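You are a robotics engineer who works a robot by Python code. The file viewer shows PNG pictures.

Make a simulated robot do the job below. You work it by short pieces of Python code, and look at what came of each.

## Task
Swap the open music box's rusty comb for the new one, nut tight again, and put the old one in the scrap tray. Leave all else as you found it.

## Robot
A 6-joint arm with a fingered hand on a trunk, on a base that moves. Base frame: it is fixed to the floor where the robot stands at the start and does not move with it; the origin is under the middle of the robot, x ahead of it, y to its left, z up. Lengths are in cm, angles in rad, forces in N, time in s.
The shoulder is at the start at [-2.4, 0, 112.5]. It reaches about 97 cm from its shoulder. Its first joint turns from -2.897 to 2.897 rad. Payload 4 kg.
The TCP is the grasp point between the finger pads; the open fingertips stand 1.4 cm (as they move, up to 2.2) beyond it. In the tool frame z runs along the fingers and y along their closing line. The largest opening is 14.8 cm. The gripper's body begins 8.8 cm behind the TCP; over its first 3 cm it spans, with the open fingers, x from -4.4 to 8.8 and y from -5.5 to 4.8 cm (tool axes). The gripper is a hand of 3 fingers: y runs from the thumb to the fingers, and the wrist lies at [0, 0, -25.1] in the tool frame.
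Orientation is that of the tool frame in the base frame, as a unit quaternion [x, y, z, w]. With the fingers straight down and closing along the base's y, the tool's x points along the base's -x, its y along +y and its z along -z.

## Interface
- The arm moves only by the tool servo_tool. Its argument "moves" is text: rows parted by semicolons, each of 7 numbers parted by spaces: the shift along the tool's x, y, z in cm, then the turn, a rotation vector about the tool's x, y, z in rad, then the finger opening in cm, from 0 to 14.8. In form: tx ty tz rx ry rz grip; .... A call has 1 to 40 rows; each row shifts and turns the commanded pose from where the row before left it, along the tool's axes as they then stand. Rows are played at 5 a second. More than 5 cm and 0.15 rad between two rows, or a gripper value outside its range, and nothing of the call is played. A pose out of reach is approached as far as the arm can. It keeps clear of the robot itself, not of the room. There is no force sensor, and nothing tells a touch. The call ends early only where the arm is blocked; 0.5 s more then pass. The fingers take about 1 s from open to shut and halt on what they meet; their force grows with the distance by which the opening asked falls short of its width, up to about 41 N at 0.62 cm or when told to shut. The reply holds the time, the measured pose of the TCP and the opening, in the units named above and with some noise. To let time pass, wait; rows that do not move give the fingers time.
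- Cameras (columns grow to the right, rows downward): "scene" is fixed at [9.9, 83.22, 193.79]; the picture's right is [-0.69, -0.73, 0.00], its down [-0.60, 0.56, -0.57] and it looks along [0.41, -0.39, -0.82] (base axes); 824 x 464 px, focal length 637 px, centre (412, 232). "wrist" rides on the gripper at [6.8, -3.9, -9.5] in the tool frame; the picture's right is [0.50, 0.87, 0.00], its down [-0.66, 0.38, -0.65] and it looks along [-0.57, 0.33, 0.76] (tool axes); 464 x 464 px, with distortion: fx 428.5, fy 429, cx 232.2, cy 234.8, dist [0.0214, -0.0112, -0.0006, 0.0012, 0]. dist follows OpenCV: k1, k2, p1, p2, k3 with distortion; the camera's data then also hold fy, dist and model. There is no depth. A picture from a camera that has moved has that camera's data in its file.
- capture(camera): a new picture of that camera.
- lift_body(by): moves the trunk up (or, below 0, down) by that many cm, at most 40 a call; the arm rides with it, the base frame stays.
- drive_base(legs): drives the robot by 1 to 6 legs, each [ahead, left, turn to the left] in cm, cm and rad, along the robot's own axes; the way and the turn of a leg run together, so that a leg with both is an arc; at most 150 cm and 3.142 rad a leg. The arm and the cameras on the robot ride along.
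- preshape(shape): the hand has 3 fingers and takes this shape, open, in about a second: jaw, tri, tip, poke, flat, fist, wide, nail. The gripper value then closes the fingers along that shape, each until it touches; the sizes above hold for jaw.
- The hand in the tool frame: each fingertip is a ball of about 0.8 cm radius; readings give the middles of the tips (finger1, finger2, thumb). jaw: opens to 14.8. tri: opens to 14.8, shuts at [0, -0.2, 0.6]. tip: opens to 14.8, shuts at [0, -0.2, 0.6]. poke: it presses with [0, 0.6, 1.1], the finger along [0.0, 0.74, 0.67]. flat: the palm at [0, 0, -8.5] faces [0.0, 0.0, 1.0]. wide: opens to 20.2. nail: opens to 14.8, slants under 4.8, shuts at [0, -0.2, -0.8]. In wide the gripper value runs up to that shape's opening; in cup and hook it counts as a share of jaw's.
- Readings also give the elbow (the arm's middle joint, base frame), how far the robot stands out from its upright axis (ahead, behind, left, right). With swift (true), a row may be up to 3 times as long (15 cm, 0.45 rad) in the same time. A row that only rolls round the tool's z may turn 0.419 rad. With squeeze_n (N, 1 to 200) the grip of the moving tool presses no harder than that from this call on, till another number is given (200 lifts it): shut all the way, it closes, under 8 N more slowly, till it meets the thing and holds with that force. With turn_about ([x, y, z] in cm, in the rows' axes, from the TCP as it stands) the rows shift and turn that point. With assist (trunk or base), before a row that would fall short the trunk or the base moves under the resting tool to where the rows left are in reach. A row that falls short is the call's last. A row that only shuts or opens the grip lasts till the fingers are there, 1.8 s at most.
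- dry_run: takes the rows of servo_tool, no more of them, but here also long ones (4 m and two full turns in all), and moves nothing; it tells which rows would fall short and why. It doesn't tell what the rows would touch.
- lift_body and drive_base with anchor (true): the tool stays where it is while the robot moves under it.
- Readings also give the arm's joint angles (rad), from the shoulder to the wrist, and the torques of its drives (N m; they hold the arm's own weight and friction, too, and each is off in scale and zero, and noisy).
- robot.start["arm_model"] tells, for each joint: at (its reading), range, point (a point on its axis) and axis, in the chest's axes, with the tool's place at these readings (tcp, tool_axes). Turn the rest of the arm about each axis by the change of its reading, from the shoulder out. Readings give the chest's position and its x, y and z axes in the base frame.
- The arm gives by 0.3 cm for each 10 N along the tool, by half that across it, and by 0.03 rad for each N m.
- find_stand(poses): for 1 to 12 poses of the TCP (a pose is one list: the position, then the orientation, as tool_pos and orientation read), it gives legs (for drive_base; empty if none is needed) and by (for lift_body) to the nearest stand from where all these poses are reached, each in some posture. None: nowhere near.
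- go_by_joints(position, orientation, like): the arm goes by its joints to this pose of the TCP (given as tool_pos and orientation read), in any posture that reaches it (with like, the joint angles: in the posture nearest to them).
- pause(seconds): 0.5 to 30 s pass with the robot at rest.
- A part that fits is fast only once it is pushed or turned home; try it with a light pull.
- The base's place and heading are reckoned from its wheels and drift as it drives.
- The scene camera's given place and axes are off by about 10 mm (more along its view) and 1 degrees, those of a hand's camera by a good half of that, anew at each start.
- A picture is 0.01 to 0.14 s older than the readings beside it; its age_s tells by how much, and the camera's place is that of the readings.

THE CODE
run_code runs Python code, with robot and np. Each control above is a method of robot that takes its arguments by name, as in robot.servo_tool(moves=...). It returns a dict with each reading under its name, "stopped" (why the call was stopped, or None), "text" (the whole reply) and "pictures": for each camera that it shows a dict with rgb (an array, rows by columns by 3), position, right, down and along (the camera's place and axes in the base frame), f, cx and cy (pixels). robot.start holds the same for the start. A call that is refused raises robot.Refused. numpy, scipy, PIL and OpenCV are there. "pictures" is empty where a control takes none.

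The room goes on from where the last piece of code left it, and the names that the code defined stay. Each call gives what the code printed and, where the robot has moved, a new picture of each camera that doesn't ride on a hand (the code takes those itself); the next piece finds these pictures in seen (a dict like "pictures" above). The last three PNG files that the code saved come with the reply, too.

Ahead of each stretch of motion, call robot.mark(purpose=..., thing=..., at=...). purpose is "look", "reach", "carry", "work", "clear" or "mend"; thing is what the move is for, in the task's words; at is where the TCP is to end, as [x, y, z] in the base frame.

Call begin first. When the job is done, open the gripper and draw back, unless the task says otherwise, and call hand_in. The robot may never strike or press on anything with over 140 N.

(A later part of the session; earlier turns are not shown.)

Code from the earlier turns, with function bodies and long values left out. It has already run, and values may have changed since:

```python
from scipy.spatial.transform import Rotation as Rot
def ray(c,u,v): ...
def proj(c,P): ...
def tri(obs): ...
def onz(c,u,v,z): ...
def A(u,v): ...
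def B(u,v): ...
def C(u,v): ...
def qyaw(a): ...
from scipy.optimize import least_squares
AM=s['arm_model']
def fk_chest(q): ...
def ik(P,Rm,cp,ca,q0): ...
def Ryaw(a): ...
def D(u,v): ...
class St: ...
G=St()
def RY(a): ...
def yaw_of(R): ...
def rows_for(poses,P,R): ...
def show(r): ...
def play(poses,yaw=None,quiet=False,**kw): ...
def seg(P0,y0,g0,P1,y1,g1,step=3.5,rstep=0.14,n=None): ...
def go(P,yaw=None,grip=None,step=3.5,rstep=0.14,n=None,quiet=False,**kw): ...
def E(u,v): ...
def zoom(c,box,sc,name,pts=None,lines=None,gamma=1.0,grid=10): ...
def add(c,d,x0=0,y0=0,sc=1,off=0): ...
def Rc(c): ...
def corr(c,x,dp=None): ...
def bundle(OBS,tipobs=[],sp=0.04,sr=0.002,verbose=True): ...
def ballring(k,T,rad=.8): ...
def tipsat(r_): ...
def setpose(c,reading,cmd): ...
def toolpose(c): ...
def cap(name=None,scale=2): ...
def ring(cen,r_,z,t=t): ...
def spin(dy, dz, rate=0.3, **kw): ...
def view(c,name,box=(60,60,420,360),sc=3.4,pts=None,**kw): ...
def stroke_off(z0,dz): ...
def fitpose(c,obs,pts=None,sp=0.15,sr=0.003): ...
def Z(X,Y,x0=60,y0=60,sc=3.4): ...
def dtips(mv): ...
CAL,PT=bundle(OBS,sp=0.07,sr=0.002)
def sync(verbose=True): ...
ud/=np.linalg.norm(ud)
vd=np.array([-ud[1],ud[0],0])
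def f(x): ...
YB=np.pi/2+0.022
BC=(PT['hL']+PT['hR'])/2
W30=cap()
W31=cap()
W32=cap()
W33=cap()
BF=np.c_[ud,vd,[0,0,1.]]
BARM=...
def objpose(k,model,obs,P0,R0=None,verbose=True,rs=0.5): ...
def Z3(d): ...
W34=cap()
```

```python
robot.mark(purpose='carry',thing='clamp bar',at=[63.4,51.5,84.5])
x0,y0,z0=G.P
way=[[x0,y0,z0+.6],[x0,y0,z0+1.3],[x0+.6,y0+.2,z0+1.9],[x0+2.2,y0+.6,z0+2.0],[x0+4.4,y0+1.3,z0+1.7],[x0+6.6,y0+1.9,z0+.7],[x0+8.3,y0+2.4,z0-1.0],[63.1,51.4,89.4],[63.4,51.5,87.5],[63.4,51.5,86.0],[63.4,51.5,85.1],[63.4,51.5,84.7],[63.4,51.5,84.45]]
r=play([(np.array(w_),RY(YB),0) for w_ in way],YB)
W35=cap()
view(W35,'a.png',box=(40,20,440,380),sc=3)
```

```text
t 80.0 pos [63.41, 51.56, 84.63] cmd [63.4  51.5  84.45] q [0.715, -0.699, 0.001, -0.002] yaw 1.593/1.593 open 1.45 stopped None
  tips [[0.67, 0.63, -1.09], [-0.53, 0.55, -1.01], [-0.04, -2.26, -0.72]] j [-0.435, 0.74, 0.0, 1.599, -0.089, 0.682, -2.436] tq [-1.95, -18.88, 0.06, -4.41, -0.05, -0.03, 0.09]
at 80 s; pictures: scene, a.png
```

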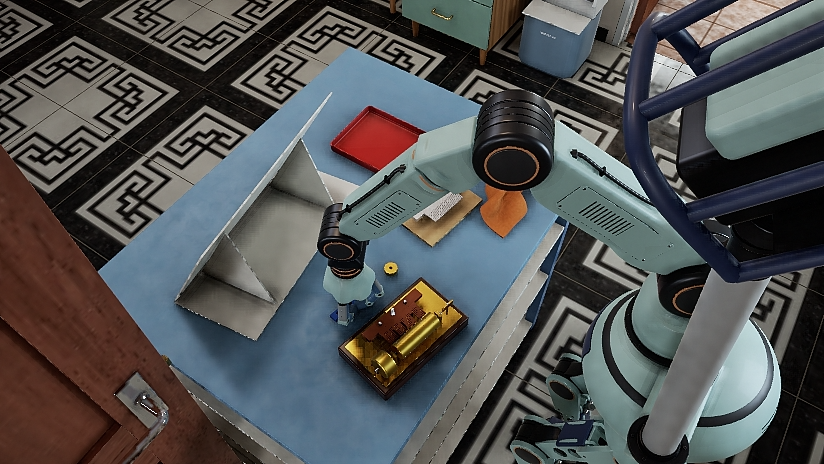

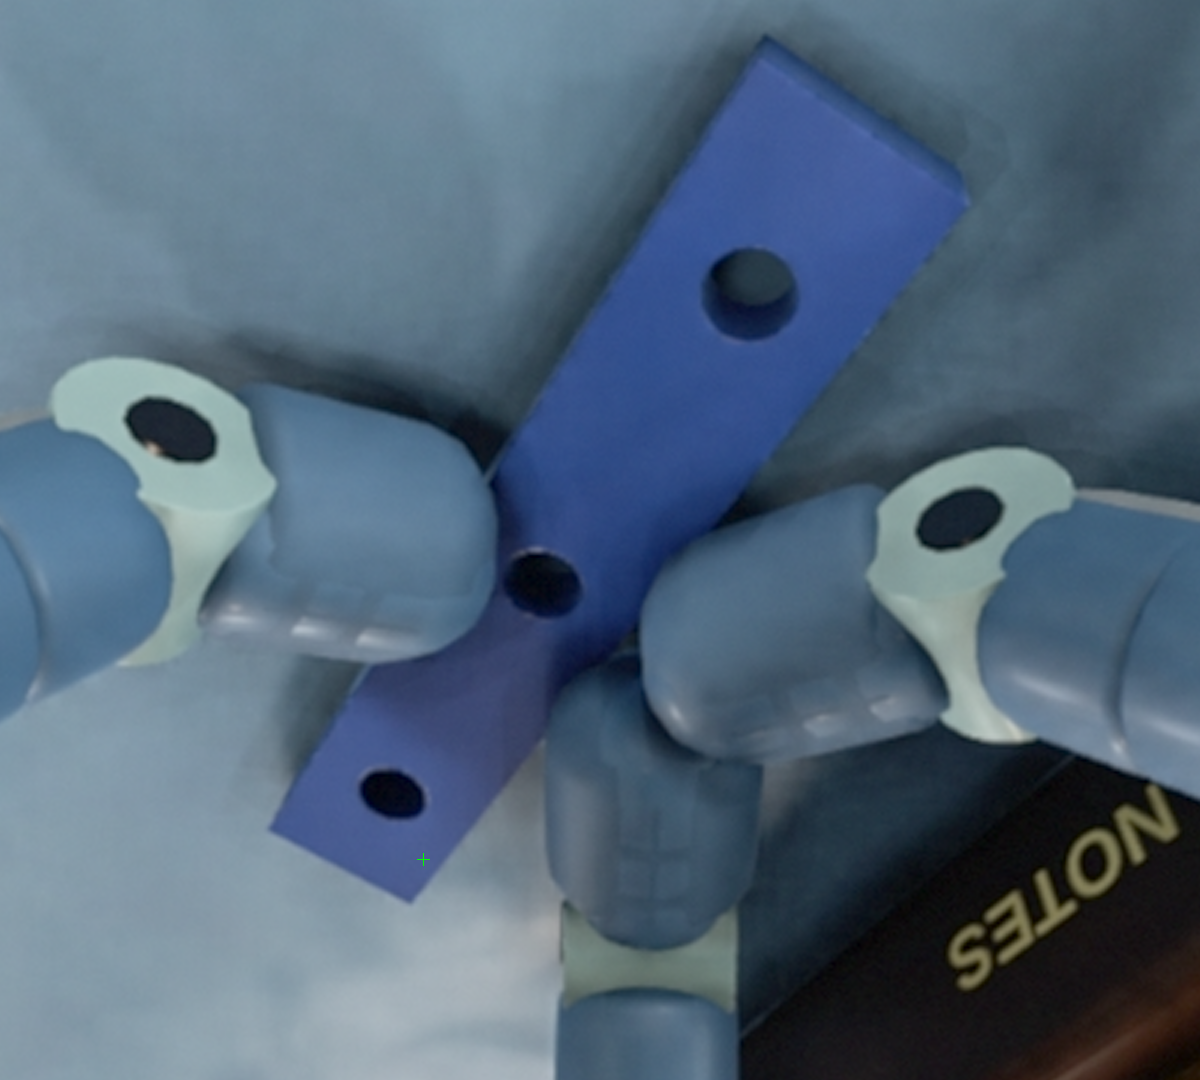

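```python
robot.mark(purpose='clear',thing='clamp bar',at=[63.4,51.5,89])
way=[([63.4,51.5,84.5],3.0),([63.4,51.5,84.6],4.2),([63.4,51.5,84.6],4.2),([63.4,51.5,86],4.2),([63.4,51.4,88.5],4.2)]
r=play([(np.array(w_),RY(YB),g) for w_,g in way],YB)
W36=cap('a.png')
YC=np.radians(13.25)
def CB(u,v,z): # box frame to base
    q=BC+ud*u+vd*v;return np.array([q[0],q[1],z])
robot.mark(purpose='reach',thing='rusty comb',at=CB(-6.15,-.2,90.9).round(1).tolist())
pts=[[63.2,51.2,91],[62.8,50.7,93.3],[62,49.9,95],[61,48.9,96.2],[60,47.8,96.8],[59,46.7,97],[58,45.7,97],[57.2,44.8,97],[56.5,44.1,96.8],[56,43.5,96.5]]
ys=np.linspace(YB,YC,11)[1:];gs=[4.2,4.5,6,8,10,12,13.5,14.8,14.8,14.8]
r=play([(np.array(w_),RY(y),g) for w_,y,g in zip(pts,ys,gs)],YC)
r=robot.preshape(shape='tri');G.last=r;G.grip=14.8;show(r)
W37=cap('b.png')
```

```text
t 82.7 pos [63.33, 51.41, 88.63] cmd [63.4 51.4 88.5] q [0.715, -0.7, 0.0, -0.001] yaw 1.592/1.593 open 4.13 stopped None
  tips [[2.48, 1.45, -0.71], [-2.48, 1.41, -0.83], [0.03, -2.89, -0.84]] j [-0.438, 0.663, 0.0, 1.607, -0.08, 0.752, -2.442] tq [-0.7, -20.07, 0.08, -6.5, -0.2, 0.08, 0.0]
t 85.1 pos [55.95, 43.33, 96.37] cmd [56.  43.5 96.5] q [-0.113, 0.994, 0.002, 0.001] yaw 0.226/0.231 open 14.75 stopped None
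  tips [[7.07, 4.17, 0.62], [-7.12, 4.08, 0.64], [-0.05, -8.24, 0.61]] j [-0.408, 0.311, 0.0, 1.988, -0.079, 0.723, -1.107] tq [-0.94, -14.82, 0.14, -5.81, -0.27, 0.12, 0.06]
t 86.0 pos [55.93, 43.35, 96.36] cmd [56.  43.5 96.5] q [-0.114, 0.994, 0.001, -0.001] yaw 0.228/0.231 open 14.75 stopped None
  tips [[7.07, 4.17, 0.62], [-7.12, 4.08, 0.64], [-0.05, -8.24, 0.61]] j [-0.408, 0.311, 0.0, 1.986, -0.079, 0.724, -1.11] tq [-0.5, -15.33, 0.23, -5.91, -0.21, 0.06, 0.04]
at 86 s; pictures: scene, a.png, b.png
```

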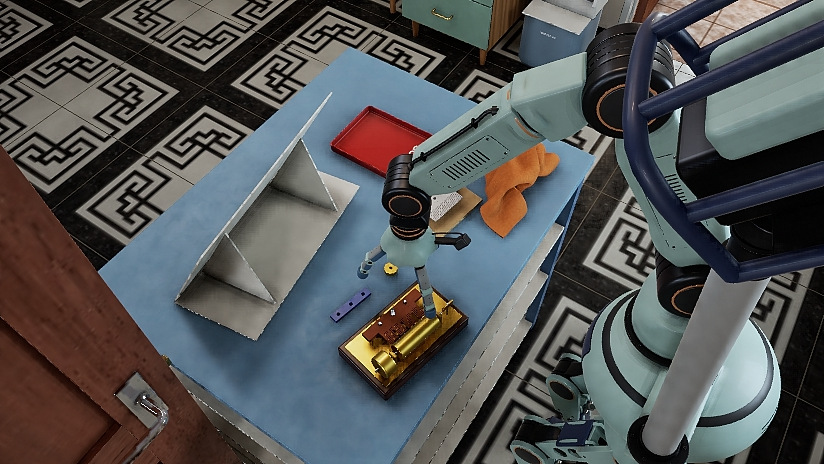

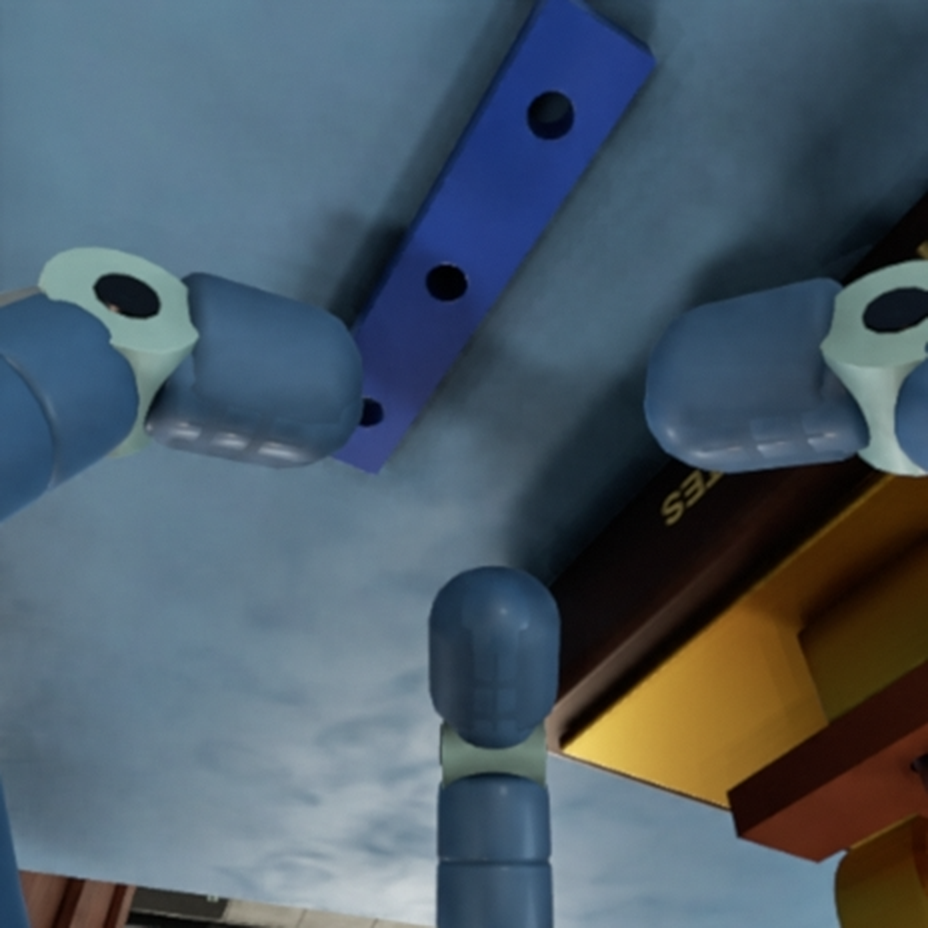

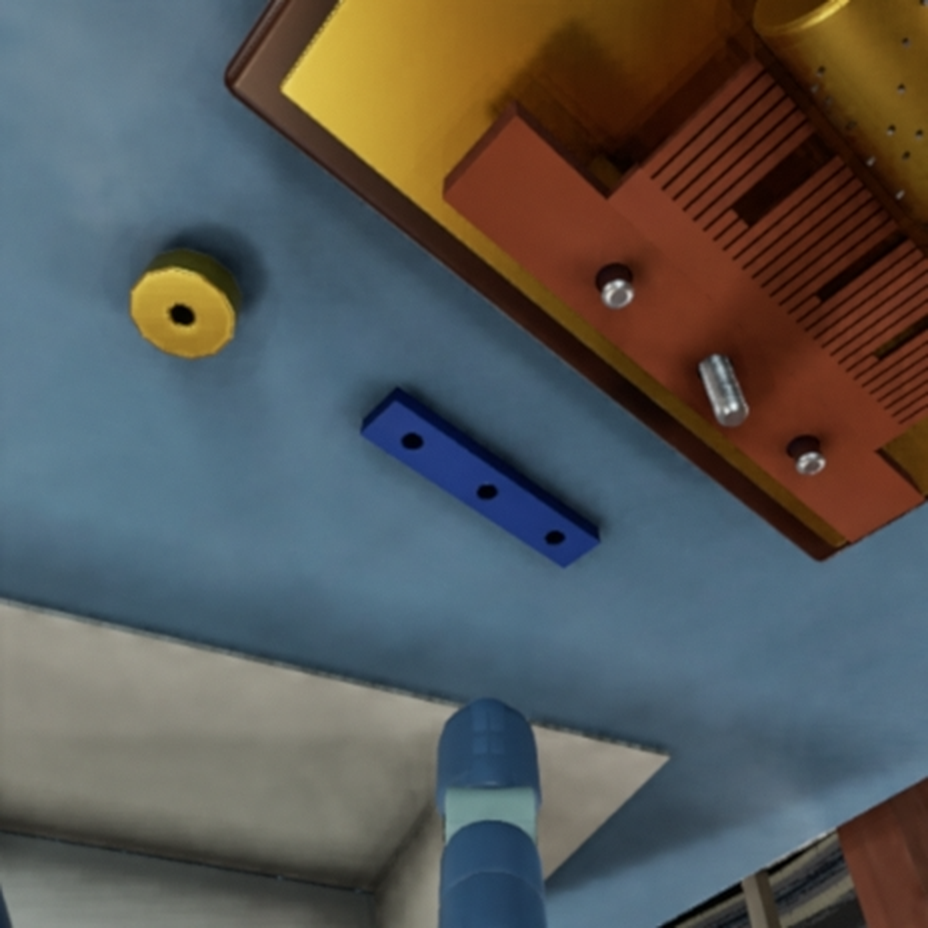

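```python
Pg=CB(-6.4,-.25,92.7)
way=[([55.6,43.1,96],11),([55.3,42.8,95.3],7.5),([Pg[0],Pg[1]+.1,94.5],4.5),([Pg[0],Pg[1],93.7],3.7),([Pg[0],Pg[1],93.1],3.7),(Pg,3.7)]
r=play([(np.array(w_),RY(YC),g) for w_,g in way],YC)
W38=cap()
k=corr(W38,CAL)
view(W38,'a.png',box=(100,60,464,400),sc=3,lines=[ballring(k,k['P']+k['Rt']@np.array(t_)) for t_ in r['fingertips']])
```

```text
t 87.6 pos [54.91, 42.33, 92.73] cmd [55.03 42.44 92.7 ] q [-0.114, 0.994, 0.0, -0.001] yaw 0.228/0.231 open 5.7 stopped None
  tips [[2.76, 1.55, 0.65], [-2.65, 1.59, 0.6], [-0.02, -4.09, 0.61]] j [-0.398, 0.356, 0.0, 2.056, -0.089, 0.609, -1.107] tq [-0.31, -15.71, 0.28, -5.29, -0.21, 0.03, 0.09]
at 88 s; pictures: scene, a.png
```

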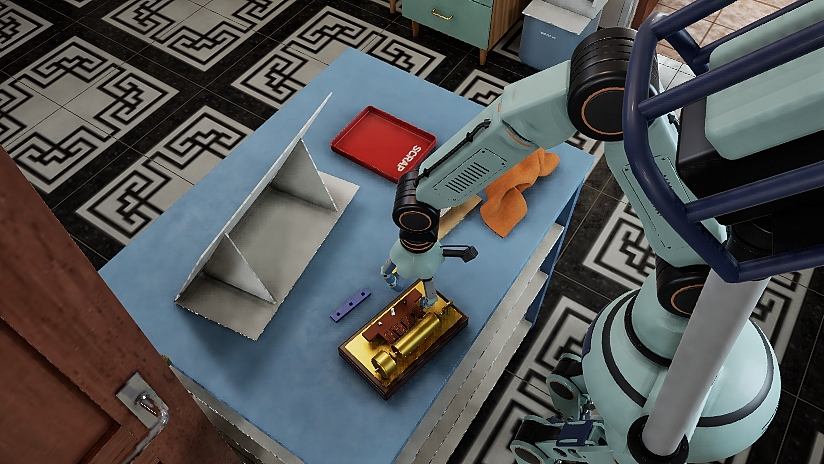

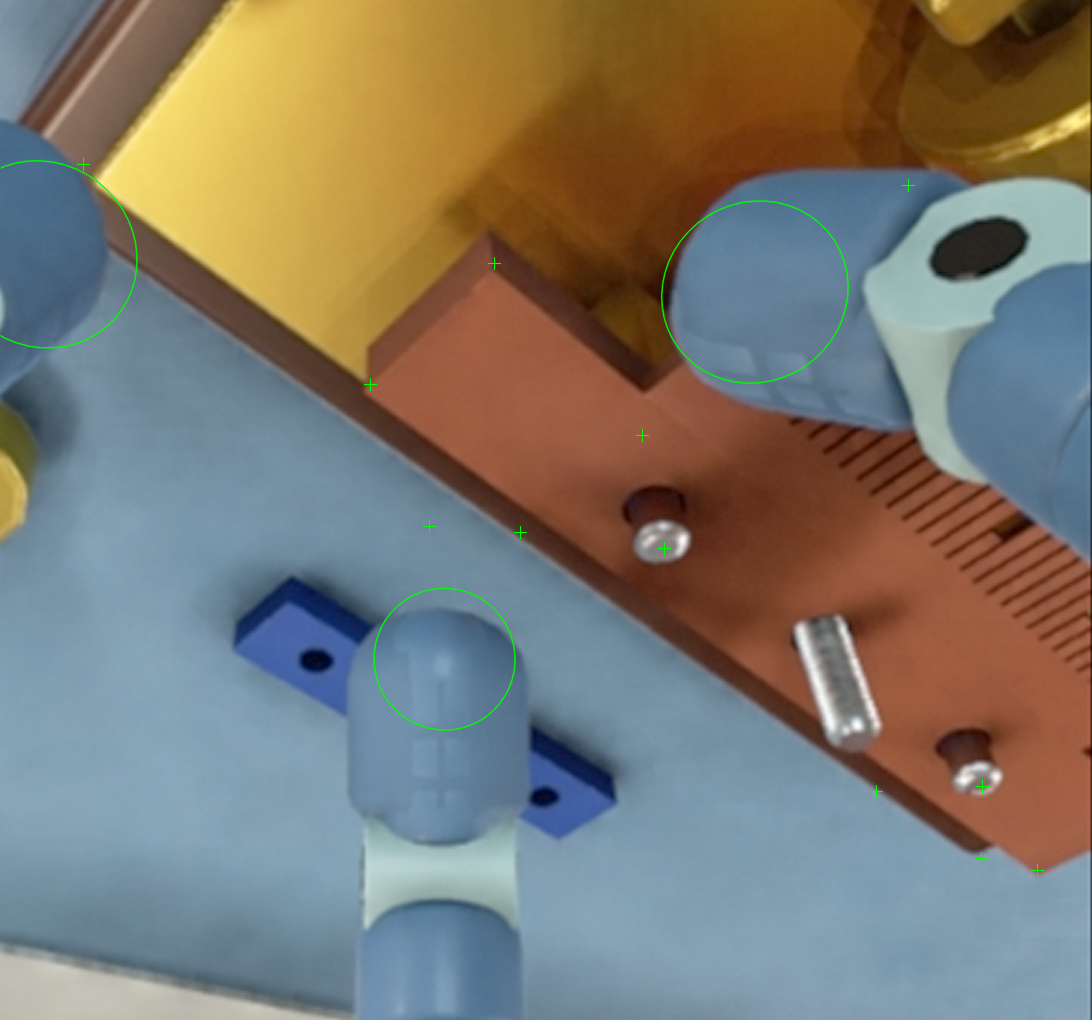

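```python
o_=np.array([.06,.08,0])
way=[(CB(-6.42,-.25,92.3),3.7),(CB(-6.42,-.25,91.7),3.7),(CB(-6.42,-.25,91.2),3.7),(CB(-6.42,-.25,90.88),3.7)]
r=play([(w_+o_,RY(YC),g) for w_,g in way],YC)
W39=cap()
view(W39,'a.png',box=(60,60,464,400),sc=3)
way=[(CB(-6.2,-.2,90.88),3.0),(CB(-6.2,-.2,90.88),0)]
r=play([(w_+o_,RY(YC),g) for w_,g in way],YC,squeeze_n=25)
W40=cap()
view(W40,'b.png',box=(60,60,464,400),sc=3)
```

```text
t 89.3 pos [55.19, 42.58, 90.9] cmd [55.09 42.5  90.88] q [-0.114, 0.994, 0.0, -0.001] yaw 0.228/0.231 open 3.67 stopped None
  tips [[2.29, 1.26, 0.57], [-2.17, 1.33, 0.58], [0.04, -2.65, 0.59]] j [-0.396, 0.4, 0.0, 2.054, -0.094, 0.569, -1.101] tq [-0.7, -16.04, 0.06, -5.26, -0.22, 0.01, 0.07]
t 91.4 pos [55.13, 42.47, 90.84] cmd [55.04 42.72 90.88] q [-0.113, 0.994, 0.0, -0.001] yaw 0.226/0.231 open 2.17 stopped None
  tips [[1.63, 0.89, 0.28], [-1.28, 0.3, 0.25], [0.02, -1.0, 0.38]] j [-0.398, 0.4, 0.0, 2.054, -0.096, 0.569, -1.096] tq [-2.37, -16.92, 0.14, -6.75, 0.41, -0.67, 0.05]
at 91 s; pictures: scene, a.png, b.png
```

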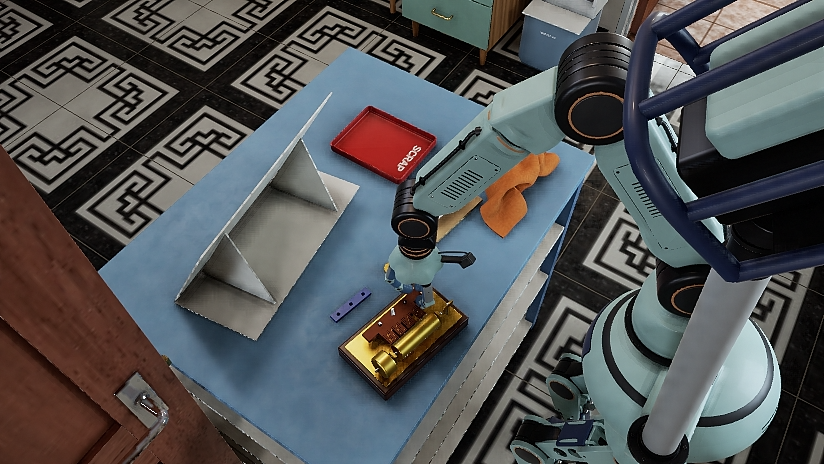

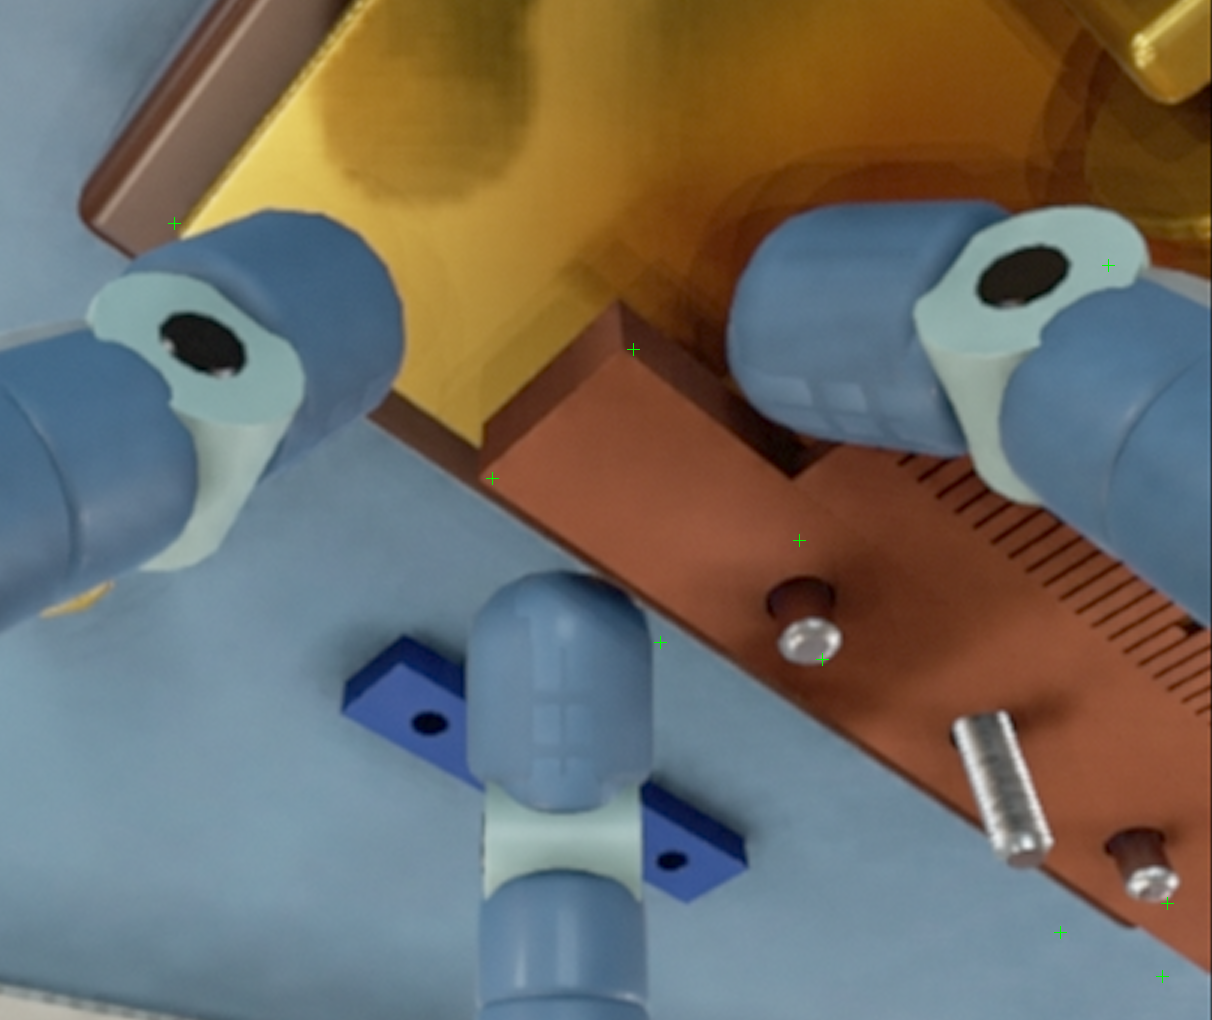

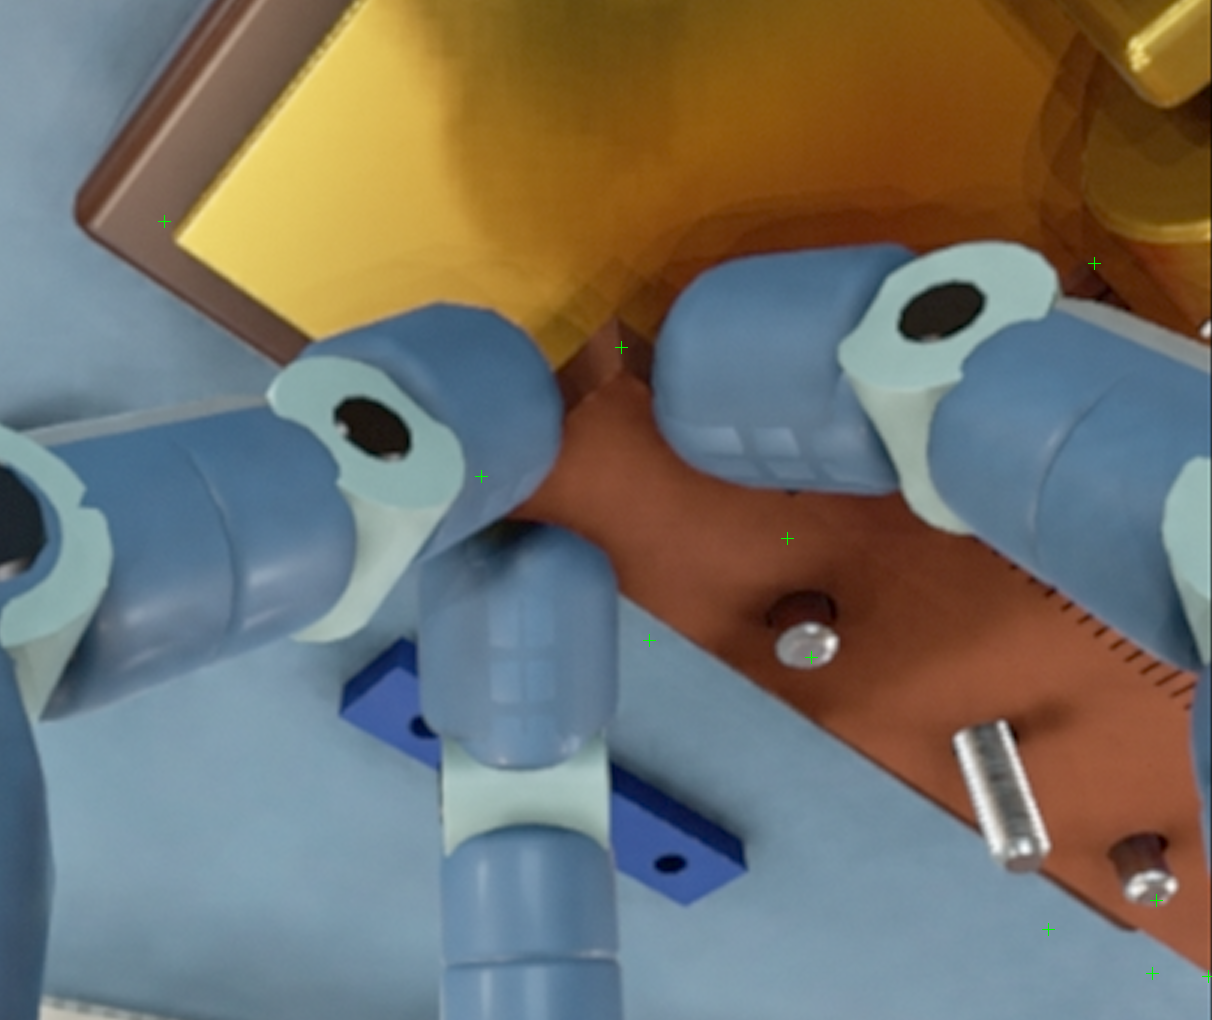

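```python
robot.mark(purpose='carry',thing='rusty comb',at=[86,14,85.7])
P1=np.array([55.13,42.5,90.95])
r=play([(P1,RY(YC),0),(P1+[0,0,.3],RY(YC),0),(P1+[0,0,.6],RY(YC),0)],YC)
W41=cap()
view(W41,'a.png',box=(60,60,464,440),sc=3)
```

```text
t 92.3 pos [55.17, 42.33, 91.46] cmd [55.13 42.5  91.55] q [-0.112, 0.994, 0.0, 0.0] yaw 0.224/0.231 open 1.99 stopped None
  tips [[1.78, 0.71, 0.27], [-1.34, 0.47, 0.22], [0.02, -0.82, 0.25]] j [-0.396, 0.386, 0.0, 2.054, -0.093, 0.583, -1.1] tq [-2.35, -16.74, 0.02, -6.7, 0.3, -0.32, -0.02]
at 92 s; pictures: scene, a.png
```

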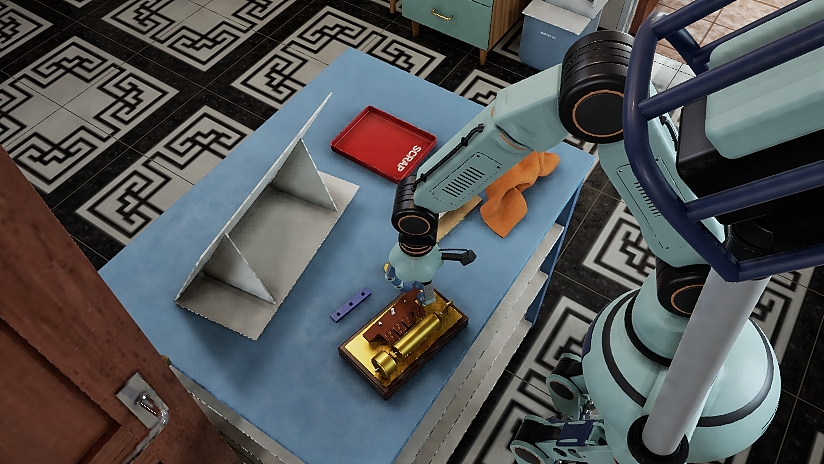

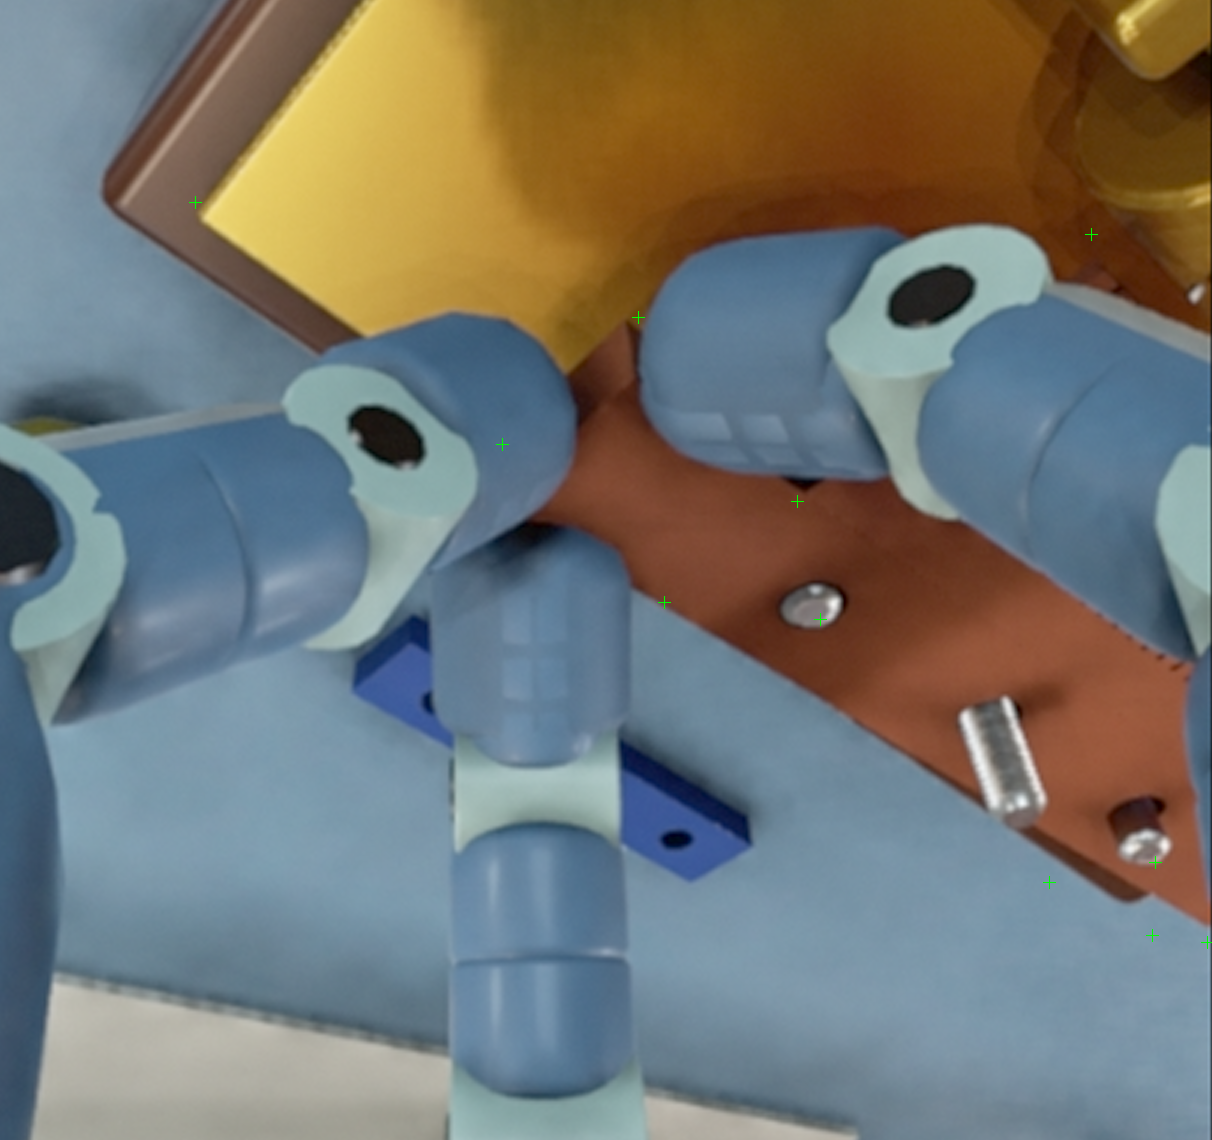

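```python
CPn=np.array([16.55,16.7,112.96]);CAn=np.array([[0.9661, 0.2219, -0.1322], [-0.2238, 0.9746, 0.0001], [0.1289, 0.0295, 0.9912]]).T
def chain(q):
    R=np.eye(3);t=np.zeros(3);O=[];Ax=[]
    for i in range(7):
        ax=np.array(AM['axis'][i]);pi=np.array(AM['point'][i])
        if np.linalg.norm(ax)<.5: continue
        ax=ax/np.linalg.norm(ax);O.append(CPn+CAn@(R@pi+t));Ax.append(CAn@R@ax)
        Ri=Rot.from_rotvec(ax*(q[i]-AM['at'][i])).as_matrix();t=R@(pi-Ri@pi)+t;R=R@Ri
    return np.array(O),np.array(Ax),CPn+CAn@(R@np.array(AM['tcp'])+t)
FREE=[([-0.557,0.276,0,1.873,-0.094,0.885,0.421],[-0.57,-15.35,0.12,-6.54,-0.13,0.0,0.01]),
([-0.543,0.318,0,1.892,-0.098,0.822,1.562],[-0.83,-15.74,-0.01,-6.16,-0.25,-0.09,0.02]),
([-0.536,0.351,0,1.906,-0.099,0.77,2.705],[-0.97,-15.61,-0.03,-6.43,-0.16,0.08,0.07]),
([-0.518,0.415,0,1.923,-0.105,0.688,2.653],[-0.63,-16.22,0.17,-5.56,-0.24,-0.07,0.09]),
([-0.517,0.414,0,1.925,-0.101,0.686,2.438],[-0.64,-16.82,0.15,-5.86,-0.11,-0.03,0.0]),
([-0.52,0.415,0,1.92,-0.112,0.693,2.433],[-1.01,-16.21,0.02,-6.1,-0.28,0.05,0.04]),
([-0.26,0.536,0,1.801,-0.052,0.674,-2.637],[-0.17,-17.82,0.25,-5.82,-0.1,0.11,0.02]),
([-0.251,0.607,0,1.803,-0.054,0.606,-2.649],[-0.51,-19.3,0.13,-5.2,-0.3,-0.1,0.08]),
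([-0.468,0.354,0,1.887,-0.087,0.782,-2.41],[-0.39,-15.54,0.31,-6.42,-0.18,0.12,0.05]),
([-0.525,0.41,0,1.932,-0.103,0.686,-2.335],[-0.79,-16.49,0.46,-5.98,-0.21,0.01,0.06]),
([-0.52,0.461,0,1.944,-0.11,0.625,-2.33],[-0.63,-17.16,0.1,-5.2,-0.24,-0.02,0.04]),
([-0.438,0.663,0,1.607,-0.08,0.752,-2.442],[-0.7,-20.07,0.08,-6.5,-0.2,0.08,0.0]),
([-0.408,0.311,0,1.988,-0.079,0.723,-1.107],[-0.94,-14.82,0.14,-5.81,-0.27,0.12,0.06]),
([-0.408,0.311,0,1.986,-0.079,0.724,-1.11],[-0.5,-15.33,0.23,-5.91,-0.21,0.06,0.04]),
([-0.398,0.356,0,2.056,-0.089,0.609,-1.107],[-0.31,-15.71,0.28,-5.29,-0.21,0.03,0.09]),
([-0.396,0.4,0,2.054,-0.094,0.569,-1.101],[-0.7,-16.04,0.06,-5.26,-0.22,0.01,0.07]),
([-0.813,0.15,0,2.002,-0.122,0.902,-0.686],[-0.87,-13.0,0.19,-6.62,-0.19,0.1,0.06])]
IDX=[0,1,3,4,5,6]
def feats(q):
    O,Ax,T=chain(q);lv=lambda i,p_: np.cross(Ax[i],p_-O[i])[2]/100
    return [[lv(0,O[4]),1],[lv(1,O[2]),lv(1,O[4]),1],[lv(2,O[4]),1],[1],[1],[1]]
def fitg():
    global GC
    GC=[]
    for i in range(6):
        X=np.array([feats(q)[i] for q,t in FREE]);y=np.array([t[IDX[i]] for q,t in FREE])
        c_=np.linalg.lstsq(X,y,rcond=None)[0];GC.append(c_);print(i,c_.round(2),np.std(X@c_-y).round(2))
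fitg()
def force(r=None,q=None,tq=None):
    if r is not None: q,tq=r['joint angles'],r['joint torques']
    O,Ax,T=chain(q);F=feats(q)
    d=np.array([tq[IDX[i]]-np.dot(F[i],GC[i]) for i in range(6)])
    J=np.array([np.cross(Ax[i],T-O[i])/100 for i in range(6)]);sd=np.array([.25,.3,.15,.07,.07,.04])
    f_=np.linalg.lstsq(J/sd[:,None],-d/sd,rcond=None)[0]
    return f_.round(1),d.round(2)
print('closed',force(q=[-0.398,0.4,0,2.054,-0.096,0.569,-1.096],tq=[-2.37,-16.92,0.14,-6.75,0.41,-0.67,0.05]))
print('now',force(r))
print('bar free',force(q=[-0.525,0.429,0,1.946,-0.106,0.653,-2.33],tq=[-0.83,-17.17,0.25,-6.2,-0.14,0.09,0.05]))
print('pull',force(q=[-0.518,0.412,0,1.92,-0.099,0.696,-2.819],tq=[-0.67,-19.47,-0.15,-8.41,-0.27,-0.1,0.09]))
view(W41,'a.png',box=(220,130,464,400),sc=4.5)
```

```text
0 [ 2.343e+01 -2.000e-02] 0.18
1 [32.33 13.23 -3.15] 0.3
2 [20.86 -0.63] 0.19
3 [-0.21] 0.06
4 [0.03] 0.07
5 [0.05] 0.03
closed (array([ 0.5, -5. , -1.3]), array([-1.84, -0.9 , -1.6 ,  0.62, -0.7 ,  0.  ]))
now (array([ 1. , -3.9, -2.5]), array([-1.82, -0.87, -1.47,  0.51, -0.35, -0.07]))
bar free (array([ 0.2, -0.1, -1.9]), array([-0.1 , -0.57, -0.58,  0.07,  0.06,  0.  ]))
pull (array([-1. , -0.3, -7.2]), array([ 0.05, -2.96, -2.57, -0.06, -0.13,  0.04]))
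at 92 s; pictures: a.png
```

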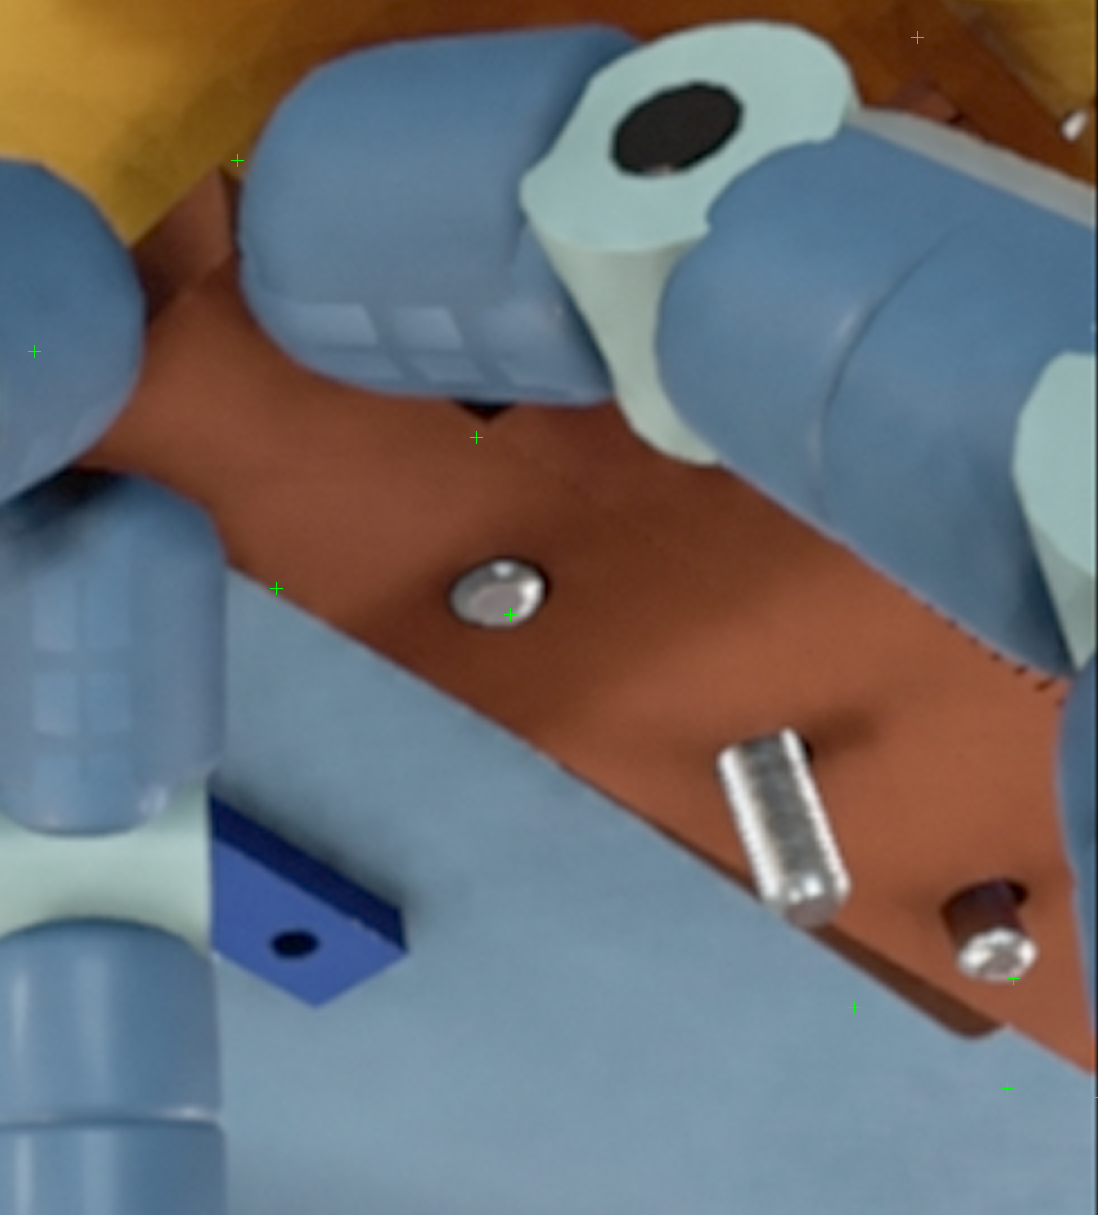

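```python
def RT(yaw,pitch=0,roll=0):
    # pitch>0 raises the comb's far (+y) end; roll>0 raises the teeth
    return Rot.from_rotvec(-vd*pitch)*Rot.from_rotvec(ud*roll)*RY(yaw)
print((Rot.from_rotvec(-vd*0.1)).apply(ud))
P1=G.P+[0.05,-0.3,0]
r=play([(G.P+[0.03,-.18,0],RT(YC,0.015),0),(P1,RT(YC,0.04),0)],YC);print(force(r))
W42=cap()
view(W42,'a.png',box=(220,130,464,400),sc=4.5)
```

```text
[-0.02176663  0.99476605  0.09983342]
t 93.2 pos [55.28, 42.19, 91.56] cmd [55.18 42.2  91.55] q [-0.111, 0.994, 0.019, 0.005] yaw 0.222/0.231 open 2.0 stopped None
  tips [[1.75, 0.59, 0.27], [-1.32, 0.48, 0.22], [0.06, -0.7, 0.15]] j [-0.374, 0.37, 0.0, 2.079, -0.037, 0.545, -1.168] tq [-0.43, -15.59, -0.03, -5.4, -0.08, 0.06, -0.15]
(array([ 0.2, -0.3, -0.5]), array([ 0.06,  0.04, -0.23,  0.13,  0.03, -0.2 ]))
at 93 s; pictures: scene, a.png
```

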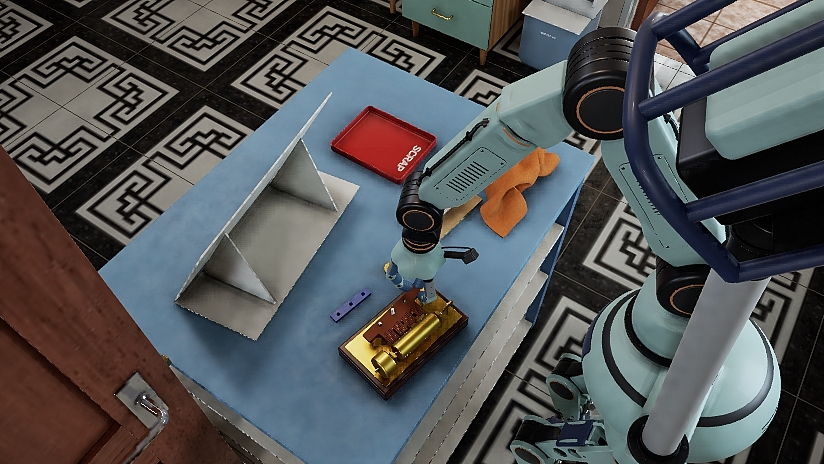

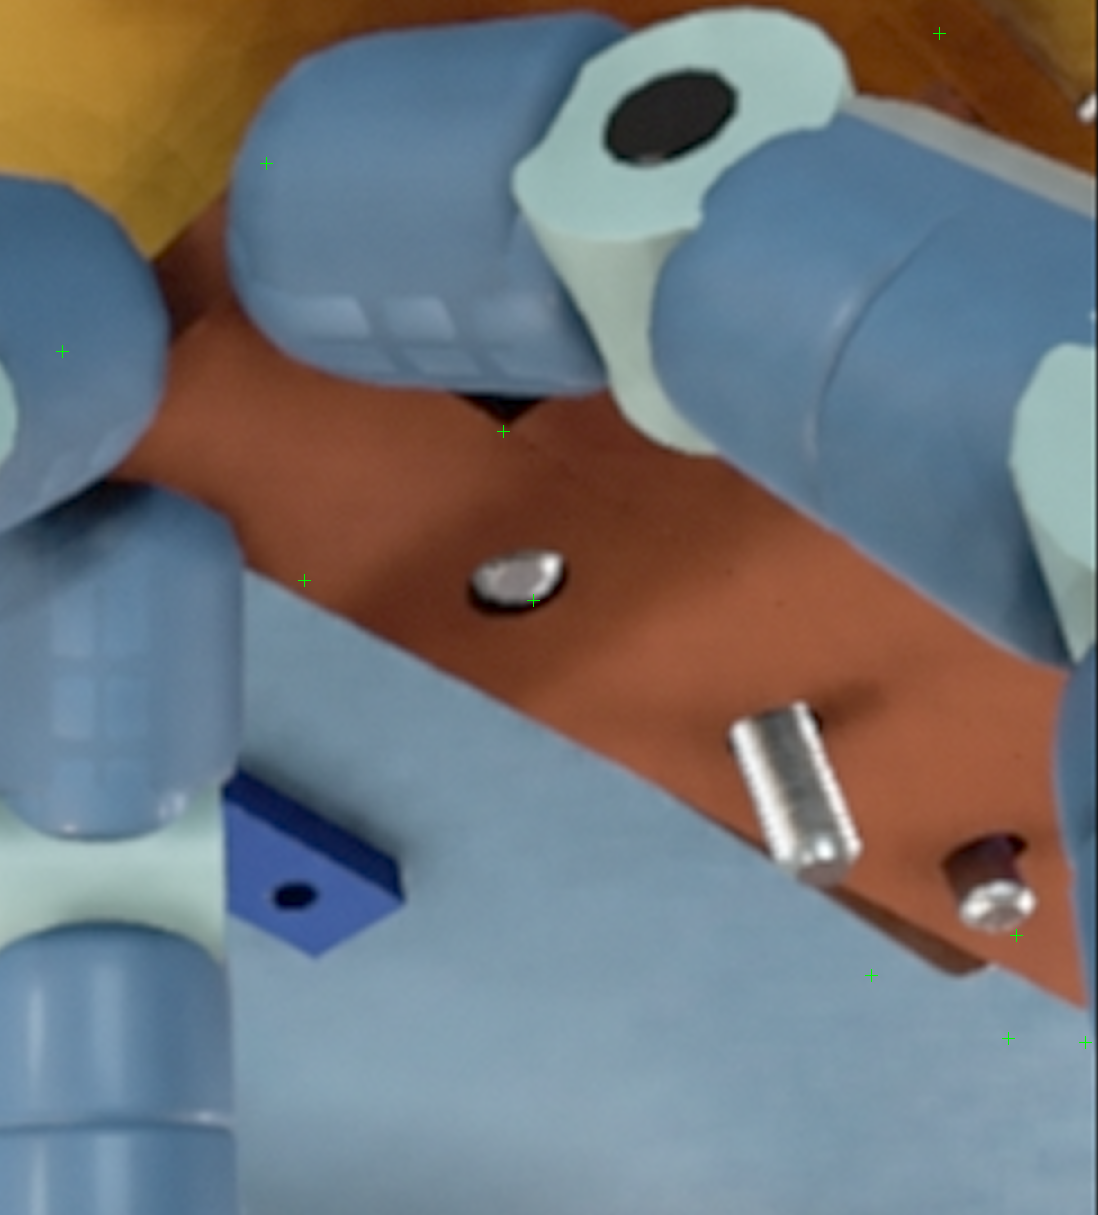

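```python
robot.mark(purpose='mend',thing='rusty comb',at=[55.1,42.3,90.8])
way=[([55.15,42.25,91.2],.02,0),([55.12,42.3,90.8],0,0),([55.1,42.3,90.7],0,0),([55.1,42.3,90.7],0,3.7)]
r=play([(np.array(w_),RT(YC,p_),g) for w_,p_,g in way],YC);print(force(r))
W43=cap()
view(W43,'a.png',box=(60,60,464,440),sc=3)
```

```text
t 94.9 pos [55.19, 42.42, 90.82] cmd [55.1 42.3 90.7] q [-0.112, 0.994, 0.0, 0.0] yaw 0.224/0.231 open 3.89 stopped None
  tips [[2.44, 1.34, 0.55], [-2.26, 1.3, 0.48], [0.05, -2.65, 0.49]] j [-0.394, 0.4, 0.0, 2.059, -0.096, 0.56, -1.1] tq [-0.29, -15.75, 0.13, -5.21, -0.17, 0.04, 0.06]
(array([-0.1,  0. ,  0.2]), array([ 0.24,  0.25, -0.09,  0.04,  0.01,  0.01]))
at 95 s; pictures: scene, a.png
```

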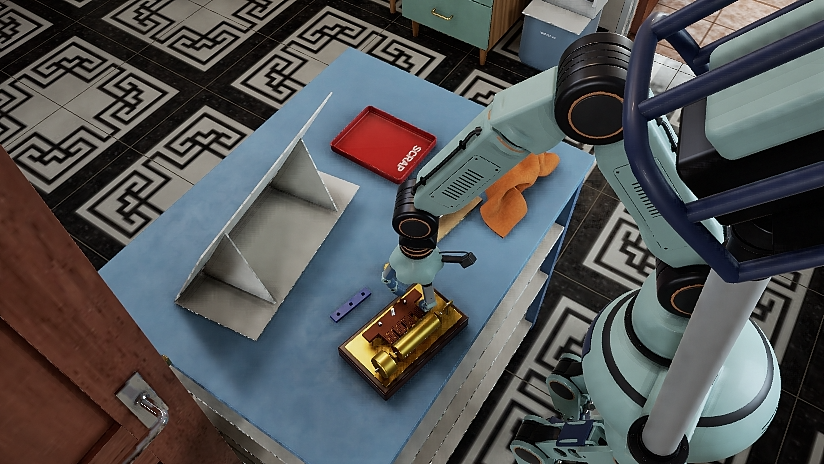

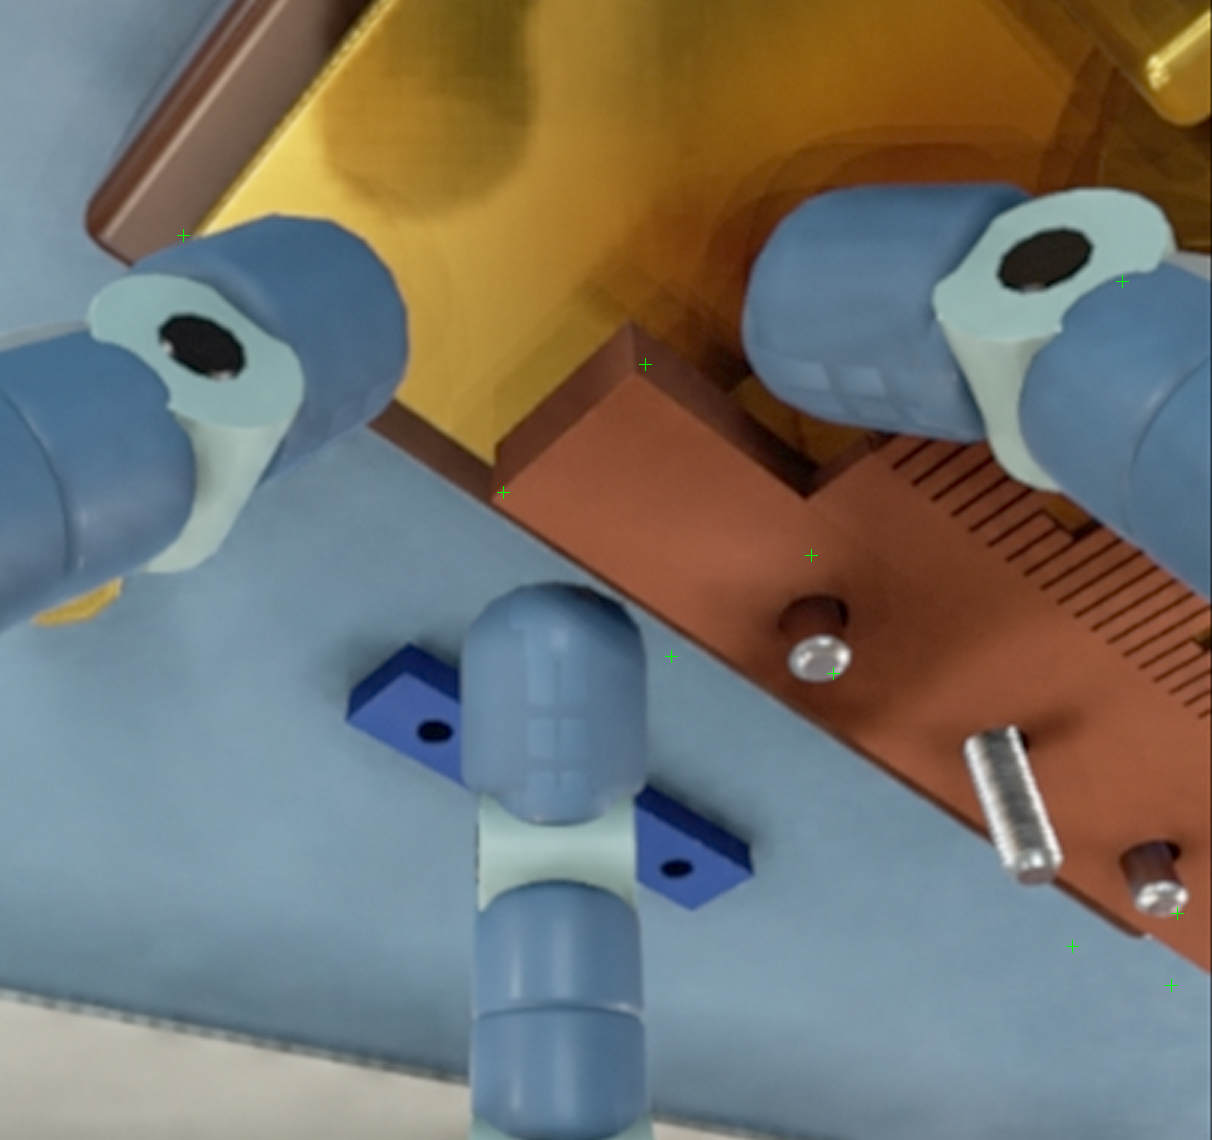

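```python
Pe=CB(0,-3.95,96)
robot.mark(purpose='reach',thing='rusty comb',at=CB(0,-3.95,90.9).round(1).tolist())
P0=G.P.copy()
zs=[91.6,92.8,94.0,95,95.6,96,96,96,96,96,96];fr=[0,0,.05,.15,.28,.42,.56,.7,.82,.93,1]
ys=[YC,YC+.04]+list(np.linspace(YC+.04,YB,10)[1:]);gs=[3.7,4,5,7,9,11,13,14.8,14.8,14.8,14.8]
r=play([(np.r_[(P0+(Pe-P0)*f_)[:2],z],RY(y),g) for f_,z,y,g in zip(fr,zs,ys,gs)],YB)
r=robot.preshape(shape='wide');G.last=r;G.grip=20.2;print(r['text'])
W44=cap('a.png')
```

```text
t 97.6 pos [58.68, 48.98, 96.04] cmd [58.59 48.92 96.  ] q [0.715, -0.699, 0.001, 0.001] yaw 1.593/1.593 open 14.63 stopped None
  tips [[7.14, 4.13, 0.56], [-7.13, 4.12, 0.56], [0.06, -8.11, 0.61]] j [-0.469, 0.435, 0.0, 1.784, -0.086, 0.81, -2.416] tq [-0.66, -17.3, 0.18, -6.19, -0.19, 0.01, 0.06]
clock: 98.5
tool_pos: [58.66, 48.98, 96.06]
orientation: [0.714, -0.7, 0.0, 0.002]
opening: 20.11
shape: wide
fingertips: [[9.38, 5.39, -1.04], [-9.51, 5.46, -1.21], [-0.03, -10.88, -1.38]]
joint angles: [-0.469, 0.435, 0.0, 1.784, -0.086, 0.808, -2.412]
joint torques: [-0.64, -17.49, 0.11, -6.36, -0.21, -0.01, 0.08]
elbow: [38.39, 30.43, 142.52]
trunk travel left (down, up): [-27.5, 4.2]
robot x, y, heading: [21.47, 17.56, 0.224]
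stands out: [54.6, 27.8, 35.3, 26.0]
chest position: [16.55, 16.71, 112.96]
chest axes: [[0.9661, 0.2219, -0.1322], [-0.2238, 0.9746, 0.0], [0.1289, 0.0296, 0.9912]]
at 98 s; pictures: scene, a.png
```

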